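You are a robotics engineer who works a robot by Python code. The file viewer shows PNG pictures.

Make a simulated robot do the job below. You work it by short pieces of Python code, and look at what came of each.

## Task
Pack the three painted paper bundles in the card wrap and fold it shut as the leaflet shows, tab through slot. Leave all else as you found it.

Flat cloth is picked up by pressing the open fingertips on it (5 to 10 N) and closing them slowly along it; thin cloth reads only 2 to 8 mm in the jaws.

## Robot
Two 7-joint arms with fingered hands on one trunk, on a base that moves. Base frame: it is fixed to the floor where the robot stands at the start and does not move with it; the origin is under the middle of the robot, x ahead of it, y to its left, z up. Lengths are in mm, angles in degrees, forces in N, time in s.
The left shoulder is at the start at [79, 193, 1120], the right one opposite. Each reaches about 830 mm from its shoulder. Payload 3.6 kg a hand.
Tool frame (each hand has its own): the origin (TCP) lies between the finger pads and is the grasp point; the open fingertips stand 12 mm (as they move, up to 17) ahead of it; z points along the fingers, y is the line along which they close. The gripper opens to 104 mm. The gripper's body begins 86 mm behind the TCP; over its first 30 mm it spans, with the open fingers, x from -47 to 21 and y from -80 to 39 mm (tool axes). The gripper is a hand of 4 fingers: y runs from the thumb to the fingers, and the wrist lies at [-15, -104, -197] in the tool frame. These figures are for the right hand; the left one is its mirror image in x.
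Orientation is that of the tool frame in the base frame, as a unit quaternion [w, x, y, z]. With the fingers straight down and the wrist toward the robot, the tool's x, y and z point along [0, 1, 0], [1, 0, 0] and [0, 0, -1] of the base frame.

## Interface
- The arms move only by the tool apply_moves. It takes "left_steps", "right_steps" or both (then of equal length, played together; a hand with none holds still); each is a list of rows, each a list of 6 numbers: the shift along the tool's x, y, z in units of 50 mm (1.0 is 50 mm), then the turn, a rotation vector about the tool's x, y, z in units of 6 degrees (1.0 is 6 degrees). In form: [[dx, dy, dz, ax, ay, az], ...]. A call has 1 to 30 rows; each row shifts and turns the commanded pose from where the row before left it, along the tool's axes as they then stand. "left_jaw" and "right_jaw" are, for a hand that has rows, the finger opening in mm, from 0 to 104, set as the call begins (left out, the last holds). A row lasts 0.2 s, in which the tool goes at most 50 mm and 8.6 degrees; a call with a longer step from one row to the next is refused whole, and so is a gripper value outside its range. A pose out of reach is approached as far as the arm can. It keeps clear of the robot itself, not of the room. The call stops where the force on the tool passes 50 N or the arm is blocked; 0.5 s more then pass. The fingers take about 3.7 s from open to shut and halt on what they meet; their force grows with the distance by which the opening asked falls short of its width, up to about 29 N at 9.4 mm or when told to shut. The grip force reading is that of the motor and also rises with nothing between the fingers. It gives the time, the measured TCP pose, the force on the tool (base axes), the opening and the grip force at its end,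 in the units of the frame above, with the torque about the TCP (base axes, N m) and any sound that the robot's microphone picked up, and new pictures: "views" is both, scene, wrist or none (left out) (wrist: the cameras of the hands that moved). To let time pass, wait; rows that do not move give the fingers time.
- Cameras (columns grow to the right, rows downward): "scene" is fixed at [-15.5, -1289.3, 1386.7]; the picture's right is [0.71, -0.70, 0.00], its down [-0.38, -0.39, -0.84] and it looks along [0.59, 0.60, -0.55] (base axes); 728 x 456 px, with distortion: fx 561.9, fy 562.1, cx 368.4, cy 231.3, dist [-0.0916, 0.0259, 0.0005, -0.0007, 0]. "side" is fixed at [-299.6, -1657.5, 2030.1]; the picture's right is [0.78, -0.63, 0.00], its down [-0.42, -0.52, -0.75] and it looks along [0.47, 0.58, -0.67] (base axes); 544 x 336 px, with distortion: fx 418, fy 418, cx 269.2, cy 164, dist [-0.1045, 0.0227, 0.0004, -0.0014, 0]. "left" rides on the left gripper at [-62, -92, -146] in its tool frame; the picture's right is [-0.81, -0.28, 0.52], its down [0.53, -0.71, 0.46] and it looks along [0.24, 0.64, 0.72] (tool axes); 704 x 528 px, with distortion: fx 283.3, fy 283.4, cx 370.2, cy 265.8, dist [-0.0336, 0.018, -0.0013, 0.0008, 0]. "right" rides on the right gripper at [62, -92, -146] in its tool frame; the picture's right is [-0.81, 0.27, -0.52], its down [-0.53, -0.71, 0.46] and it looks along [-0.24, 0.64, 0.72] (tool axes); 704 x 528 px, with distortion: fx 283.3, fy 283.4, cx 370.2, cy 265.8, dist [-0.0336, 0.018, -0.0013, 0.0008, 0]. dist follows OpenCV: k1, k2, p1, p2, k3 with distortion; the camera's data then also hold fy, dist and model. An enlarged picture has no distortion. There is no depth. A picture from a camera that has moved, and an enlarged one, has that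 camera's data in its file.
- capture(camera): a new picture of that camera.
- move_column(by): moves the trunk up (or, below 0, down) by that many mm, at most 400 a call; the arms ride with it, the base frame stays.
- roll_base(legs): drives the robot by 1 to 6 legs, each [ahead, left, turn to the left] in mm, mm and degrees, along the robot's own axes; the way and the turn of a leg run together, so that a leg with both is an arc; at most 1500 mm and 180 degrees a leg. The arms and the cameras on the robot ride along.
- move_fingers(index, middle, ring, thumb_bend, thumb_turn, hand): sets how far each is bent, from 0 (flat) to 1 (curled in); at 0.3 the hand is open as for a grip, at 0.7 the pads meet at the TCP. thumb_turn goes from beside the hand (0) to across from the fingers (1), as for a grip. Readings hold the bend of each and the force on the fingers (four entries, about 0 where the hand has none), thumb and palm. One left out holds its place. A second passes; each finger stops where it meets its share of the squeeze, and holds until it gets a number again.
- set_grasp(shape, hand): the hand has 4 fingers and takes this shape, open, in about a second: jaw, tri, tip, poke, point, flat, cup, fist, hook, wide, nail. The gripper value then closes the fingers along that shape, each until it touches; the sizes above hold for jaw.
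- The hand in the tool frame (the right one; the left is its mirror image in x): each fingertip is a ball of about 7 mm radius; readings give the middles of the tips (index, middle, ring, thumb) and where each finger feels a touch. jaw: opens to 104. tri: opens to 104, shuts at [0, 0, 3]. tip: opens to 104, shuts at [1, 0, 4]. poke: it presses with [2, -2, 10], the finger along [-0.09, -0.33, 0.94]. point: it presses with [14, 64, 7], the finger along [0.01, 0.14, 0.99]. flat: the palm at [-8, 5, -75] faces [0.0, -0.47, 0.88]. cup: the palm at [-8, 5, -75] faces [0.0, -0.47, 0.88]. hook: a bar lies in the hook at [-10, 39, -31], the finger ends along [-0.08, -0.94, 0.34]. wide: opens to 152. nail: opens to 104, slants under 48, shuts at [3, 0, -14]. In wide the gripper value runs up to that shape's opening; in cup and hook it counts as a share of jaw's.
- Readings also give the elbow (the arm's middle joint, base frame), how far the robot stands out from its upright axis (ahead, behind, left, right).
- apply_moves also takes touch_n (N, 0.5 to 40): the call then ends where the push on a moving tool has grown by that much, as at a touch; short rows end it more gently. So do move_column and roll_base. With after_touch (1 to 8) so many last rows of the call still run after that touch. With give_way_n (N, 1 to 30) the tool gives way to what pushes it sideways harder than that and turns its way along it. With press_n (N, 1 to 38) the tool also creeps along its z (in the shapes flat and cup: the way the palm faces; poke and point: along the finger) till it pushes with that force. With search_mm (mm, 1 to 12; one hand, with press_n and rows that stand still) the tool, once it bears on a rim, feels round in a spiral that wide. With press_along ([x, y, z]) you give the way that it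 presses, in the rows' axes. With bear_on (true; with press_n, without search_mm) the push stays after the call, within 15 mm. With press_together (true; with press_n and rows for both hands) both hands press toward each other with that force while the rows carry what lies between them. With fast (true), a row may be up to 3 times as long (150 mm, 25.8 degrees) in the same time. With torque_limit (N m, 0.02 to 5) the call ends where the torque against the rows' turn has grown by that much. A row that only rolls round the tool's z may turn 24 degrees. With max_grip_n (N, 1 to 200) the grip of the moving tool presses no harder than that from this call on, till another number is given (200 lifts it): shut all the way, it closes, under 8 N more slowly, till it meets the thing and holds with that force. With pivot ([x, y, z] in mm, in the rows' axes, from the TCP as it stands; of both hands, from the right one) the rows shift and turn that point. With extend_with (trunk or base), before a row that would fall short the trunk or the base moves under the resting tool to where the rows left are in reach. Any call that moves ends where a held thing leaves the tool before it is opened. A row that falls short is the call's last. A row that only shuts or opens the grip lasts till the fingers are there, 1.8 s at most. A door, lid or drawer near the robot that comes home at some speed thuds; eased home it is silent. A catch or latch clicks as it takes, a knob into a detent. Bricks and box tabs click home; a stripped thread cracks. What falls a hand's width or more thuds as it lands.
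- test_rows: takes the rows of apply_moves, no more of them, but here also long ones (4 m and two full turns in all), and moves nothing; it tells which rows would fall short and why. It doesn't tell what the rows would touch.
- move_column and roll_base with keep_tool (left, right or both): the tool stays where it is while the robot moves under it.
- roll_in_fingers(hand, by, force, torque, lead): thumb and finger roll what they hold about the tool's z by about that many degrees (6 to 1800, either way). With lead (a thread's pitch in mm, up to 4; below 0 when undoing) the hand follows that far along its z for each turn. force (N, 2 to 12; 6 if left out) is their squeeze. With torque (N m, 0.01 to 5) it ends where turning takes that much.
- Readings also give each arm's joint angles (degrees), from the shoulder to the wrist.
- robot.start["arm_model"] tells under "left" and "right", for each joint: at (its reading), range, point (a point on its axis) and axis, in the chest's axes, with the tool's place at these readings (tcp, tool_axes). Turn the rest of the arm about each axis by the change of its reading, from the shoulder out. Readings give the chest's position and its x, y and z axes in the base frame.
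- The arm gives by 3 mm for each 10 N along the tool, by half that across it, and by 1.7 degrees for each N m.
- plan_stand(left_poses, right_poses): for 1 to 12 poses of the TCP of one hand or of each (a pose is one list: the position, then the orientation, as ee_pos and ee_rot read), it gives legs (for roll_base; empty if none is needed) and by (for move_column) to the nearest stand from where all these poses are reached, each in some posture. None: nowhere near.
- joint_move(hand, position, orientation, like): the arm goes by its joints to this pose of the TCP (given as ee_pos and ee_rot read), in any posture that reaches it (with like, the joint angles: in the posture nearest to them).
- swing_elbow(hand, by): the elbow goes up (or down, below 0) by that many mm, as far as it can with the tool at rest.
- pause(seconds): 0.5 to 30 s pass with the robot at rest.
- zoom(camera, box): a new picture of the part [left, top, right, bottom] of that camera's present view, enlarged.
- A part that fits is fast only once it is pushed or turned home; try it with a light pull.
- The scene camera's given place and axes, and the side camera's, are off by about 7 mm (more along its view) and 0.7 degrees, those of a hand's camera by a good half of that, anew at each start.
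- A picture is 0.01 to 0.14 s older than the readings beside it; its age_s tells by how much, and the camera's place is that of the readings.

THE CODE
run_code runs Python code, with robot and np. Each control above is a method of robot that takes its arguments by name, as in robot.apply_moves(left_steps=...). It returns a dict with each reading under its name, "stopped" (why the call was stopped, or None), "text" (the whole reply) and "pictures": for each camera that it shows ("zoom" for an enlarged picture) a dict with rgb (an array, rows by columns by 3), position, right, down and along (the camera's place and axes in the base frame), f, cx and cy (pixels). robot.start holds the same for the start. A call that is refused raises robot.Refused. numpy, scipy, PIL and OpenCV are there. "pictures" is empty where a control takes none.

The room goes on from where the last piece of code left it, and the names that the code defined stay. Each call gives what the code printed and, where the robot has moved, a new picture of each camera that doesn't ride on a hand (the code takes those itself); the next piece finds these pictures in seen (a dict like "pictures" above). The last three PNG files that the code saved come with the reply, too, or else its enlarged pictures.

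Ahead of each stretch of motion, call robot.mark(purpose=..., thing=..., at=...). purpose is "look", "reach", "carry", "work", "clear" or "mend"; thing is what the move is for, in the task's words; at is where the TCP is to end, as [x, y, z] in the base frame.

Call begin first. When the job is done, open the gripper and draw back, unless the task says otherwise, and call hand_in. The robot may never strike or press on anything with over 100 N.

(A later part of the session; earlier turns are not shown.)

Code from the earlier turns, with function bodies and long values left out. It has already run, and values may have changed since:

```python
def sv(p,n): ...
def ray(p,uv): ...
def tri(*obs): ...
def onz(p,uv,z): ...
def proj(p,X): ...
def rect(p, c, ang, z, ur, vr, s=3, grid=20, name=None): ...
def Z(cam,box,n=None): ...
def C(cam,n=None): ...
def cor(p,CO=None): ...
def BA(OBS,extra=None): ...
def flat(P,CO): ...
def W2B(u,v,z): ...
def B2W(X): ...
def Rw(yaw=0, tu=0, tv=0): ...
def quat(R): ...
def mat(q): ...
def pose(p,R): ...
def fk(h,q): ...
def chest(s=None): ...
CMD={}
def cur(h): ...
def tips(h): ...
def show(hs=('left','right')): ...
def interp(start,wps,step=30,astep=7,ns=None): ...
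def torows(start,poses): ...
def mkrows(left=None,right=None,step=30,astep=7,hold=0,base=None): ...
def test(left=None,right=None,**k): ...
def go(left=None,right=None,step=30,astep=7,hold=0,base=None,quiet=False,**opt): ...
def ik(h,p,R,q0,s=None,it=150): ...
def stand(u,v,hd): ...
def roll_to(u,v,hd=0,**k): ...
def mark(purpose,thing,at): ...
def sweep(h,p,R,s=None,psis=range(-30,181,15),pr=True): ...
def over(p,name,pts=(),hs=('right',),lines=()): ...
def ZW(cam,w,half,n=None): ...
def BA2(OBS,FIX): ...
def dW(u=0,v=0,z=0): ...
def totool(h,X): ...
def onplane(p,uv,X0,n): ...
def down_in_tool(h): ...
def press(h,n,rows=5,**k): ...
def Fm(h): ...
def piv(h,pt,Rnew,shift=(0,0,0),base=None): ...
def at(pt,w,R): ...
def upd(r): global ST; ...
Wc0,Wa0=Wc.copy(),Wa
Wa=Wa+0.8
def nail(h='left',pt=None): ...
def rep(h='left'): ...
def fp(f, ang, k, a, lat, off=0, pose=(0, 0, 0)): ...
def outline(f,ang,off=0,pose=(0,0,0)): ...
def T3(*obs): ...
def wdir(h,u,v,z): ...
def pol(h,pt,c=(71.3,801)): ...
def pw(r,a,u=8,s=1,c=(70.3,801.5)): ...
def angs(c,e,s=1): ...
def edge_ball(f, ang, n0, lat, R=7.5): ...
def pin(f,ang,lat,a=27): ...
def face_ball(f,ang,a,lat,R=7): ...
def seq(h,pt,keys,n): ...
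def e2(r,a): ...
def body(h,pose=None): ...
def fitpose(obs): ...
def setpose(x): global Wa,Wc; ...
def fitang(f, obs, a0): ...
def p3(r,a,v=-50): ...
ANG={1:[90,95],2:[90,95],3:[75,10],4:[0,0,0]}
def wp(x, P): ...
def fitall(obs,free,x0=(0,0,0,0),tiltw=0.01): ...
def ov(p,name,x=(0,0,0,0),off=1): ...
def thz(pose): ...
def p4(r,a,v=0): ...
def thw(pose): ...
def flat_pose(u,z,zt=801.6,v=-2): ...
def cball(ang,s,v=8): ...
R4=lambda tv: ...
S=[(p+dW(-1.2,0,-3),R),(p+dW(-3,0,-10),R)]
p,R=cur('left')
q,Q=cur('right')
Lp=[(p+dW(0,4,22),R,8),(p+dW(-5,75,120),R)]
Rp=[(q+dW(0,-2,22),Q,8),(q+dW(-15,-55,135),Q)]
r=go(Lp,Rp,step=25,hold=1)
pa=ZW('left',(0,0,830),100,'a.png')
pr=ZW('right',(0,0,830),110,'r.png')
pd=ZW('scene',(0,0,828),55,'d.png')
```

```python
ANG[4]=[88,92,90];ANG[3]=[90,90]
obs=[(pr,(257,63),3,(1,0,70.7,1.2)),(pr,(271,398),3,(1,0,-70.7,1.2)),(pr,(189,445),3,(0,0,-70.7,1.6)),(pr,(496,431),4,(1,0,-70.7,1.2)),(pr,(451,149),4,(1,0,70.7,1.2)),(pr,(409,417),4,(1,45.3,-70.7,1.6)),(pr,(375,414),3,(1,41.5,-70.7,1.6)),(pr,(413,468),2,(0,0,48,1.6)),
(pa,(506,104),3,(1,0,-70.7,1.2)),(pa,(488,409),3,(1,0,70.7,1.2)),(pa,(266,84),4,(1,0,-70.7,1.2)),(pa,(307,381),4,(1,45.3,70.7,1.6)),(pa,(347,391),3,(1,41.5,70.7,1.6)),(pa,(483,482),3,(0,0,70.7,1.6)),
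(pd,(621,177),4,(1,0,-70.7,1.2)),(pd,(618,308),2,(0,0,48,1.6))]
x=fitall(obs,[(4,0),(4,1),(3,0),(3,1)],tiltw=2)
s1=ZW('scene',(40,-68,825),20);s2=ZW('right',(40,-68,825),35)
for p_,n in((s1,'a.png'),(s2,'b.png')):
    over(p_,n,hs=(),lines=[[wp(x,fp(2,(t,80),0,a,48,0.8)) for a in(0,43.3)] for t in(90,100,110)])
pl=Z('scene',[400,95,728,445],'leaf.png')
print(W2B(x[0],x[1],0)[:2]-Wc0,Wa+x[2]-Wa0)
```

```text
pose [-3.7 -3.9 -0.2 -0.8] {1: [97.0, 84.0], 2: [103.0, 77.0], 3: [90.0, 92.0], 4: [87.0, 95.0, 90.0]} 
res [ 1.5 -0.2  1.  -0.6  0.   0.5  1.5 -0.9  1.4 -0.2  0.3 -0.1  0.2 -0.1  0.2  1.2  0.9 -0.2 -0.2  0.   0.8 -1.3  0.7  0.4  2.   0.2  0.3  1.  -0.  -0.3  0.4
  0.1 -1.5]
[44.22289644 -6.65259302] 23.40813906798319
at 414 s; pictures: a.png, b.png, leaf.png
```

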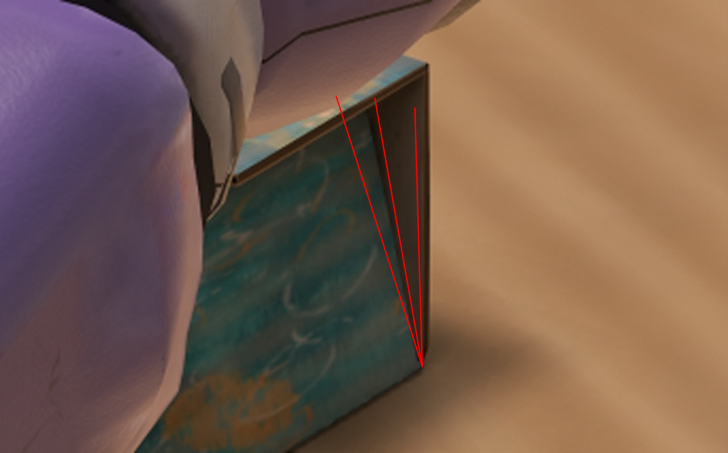

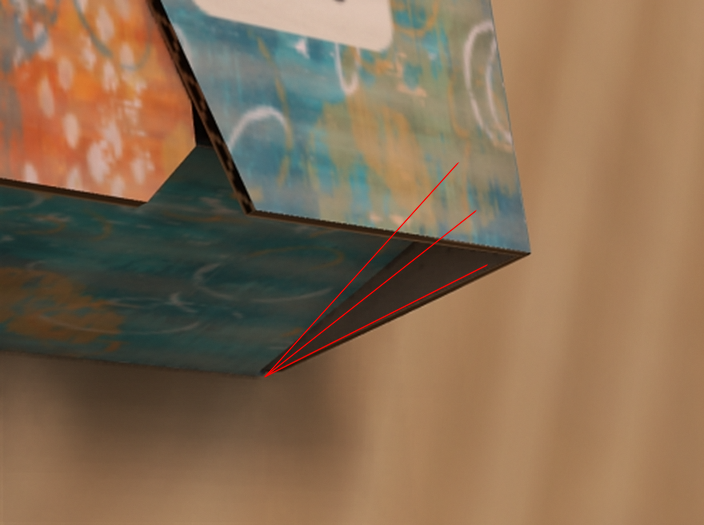

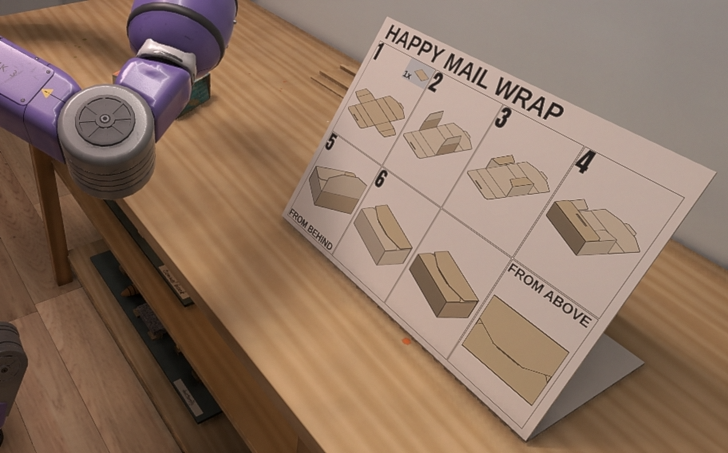

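```python
r=upd(robot.pause(seconds=4));show()
pa=ZW('left',(0,0,830),100,'a.png');pr=ZW('right',(0,0,830),110,'r.png')
```

```text
t 419.9 stopped: None {}
left W [-12.4 133.4 979.4] F [ 0.2 -0.5 -0.8] w 98.3 gf 0.0 ff [0.0, 0.1, 0.0, 0.0, 0.0, 0.1] q [ 96.  72. -58. 122. 107. -52.  13.] elb [ -92.  551. 1080.]
right W [ -68.5 -141.   982.3] F [ 0.1 -0.3  0.3] w 92.3 gf 0.0 ff [0.0, 0.0, 0.0, 0.0, 0.0, 0.0] q [ 82.  57. -33. 114.  98. -69. -43.] elb [-427. -312. 1018.]
at 421 s; pictures: scene, side, a.png, r.png
```

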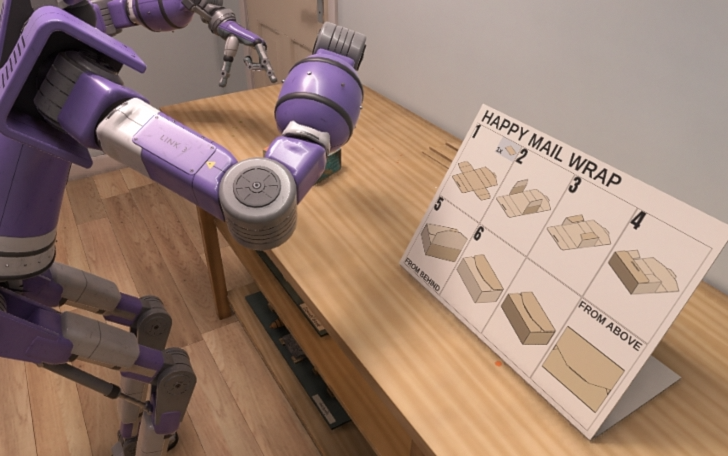

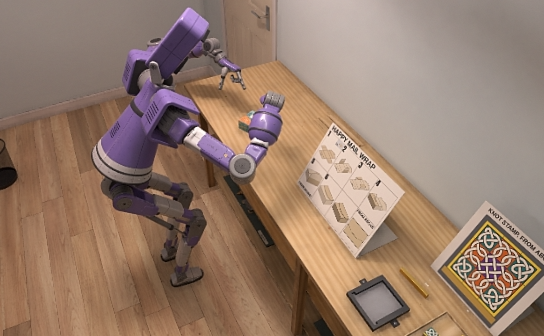

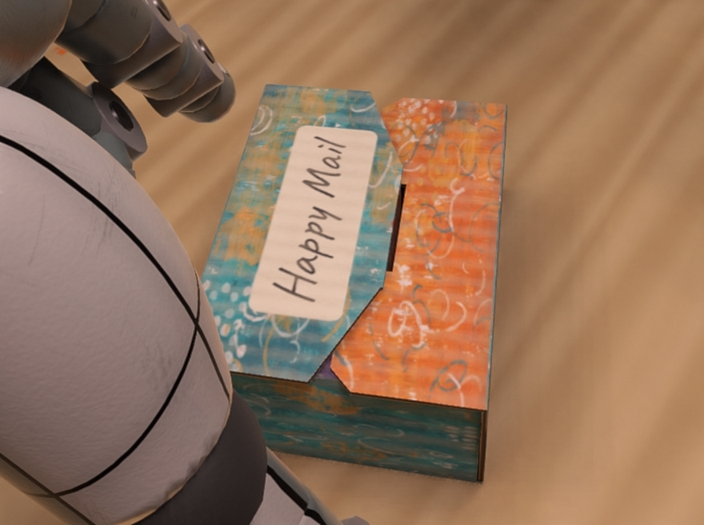

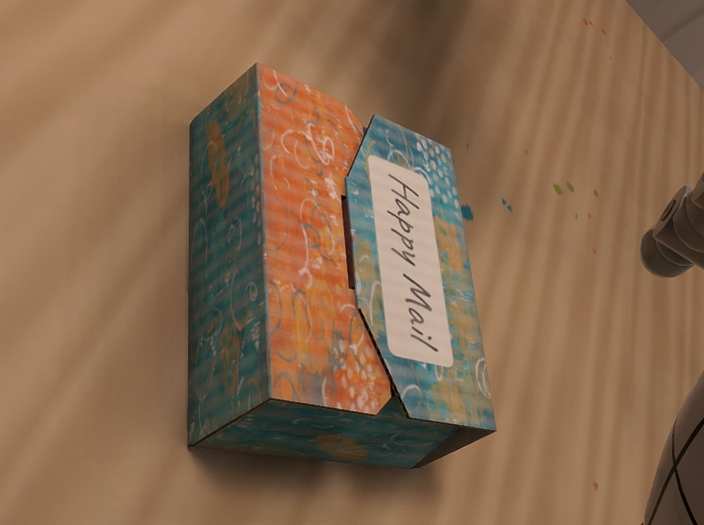

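Request:
hand_in()

```text
Handed in.
```

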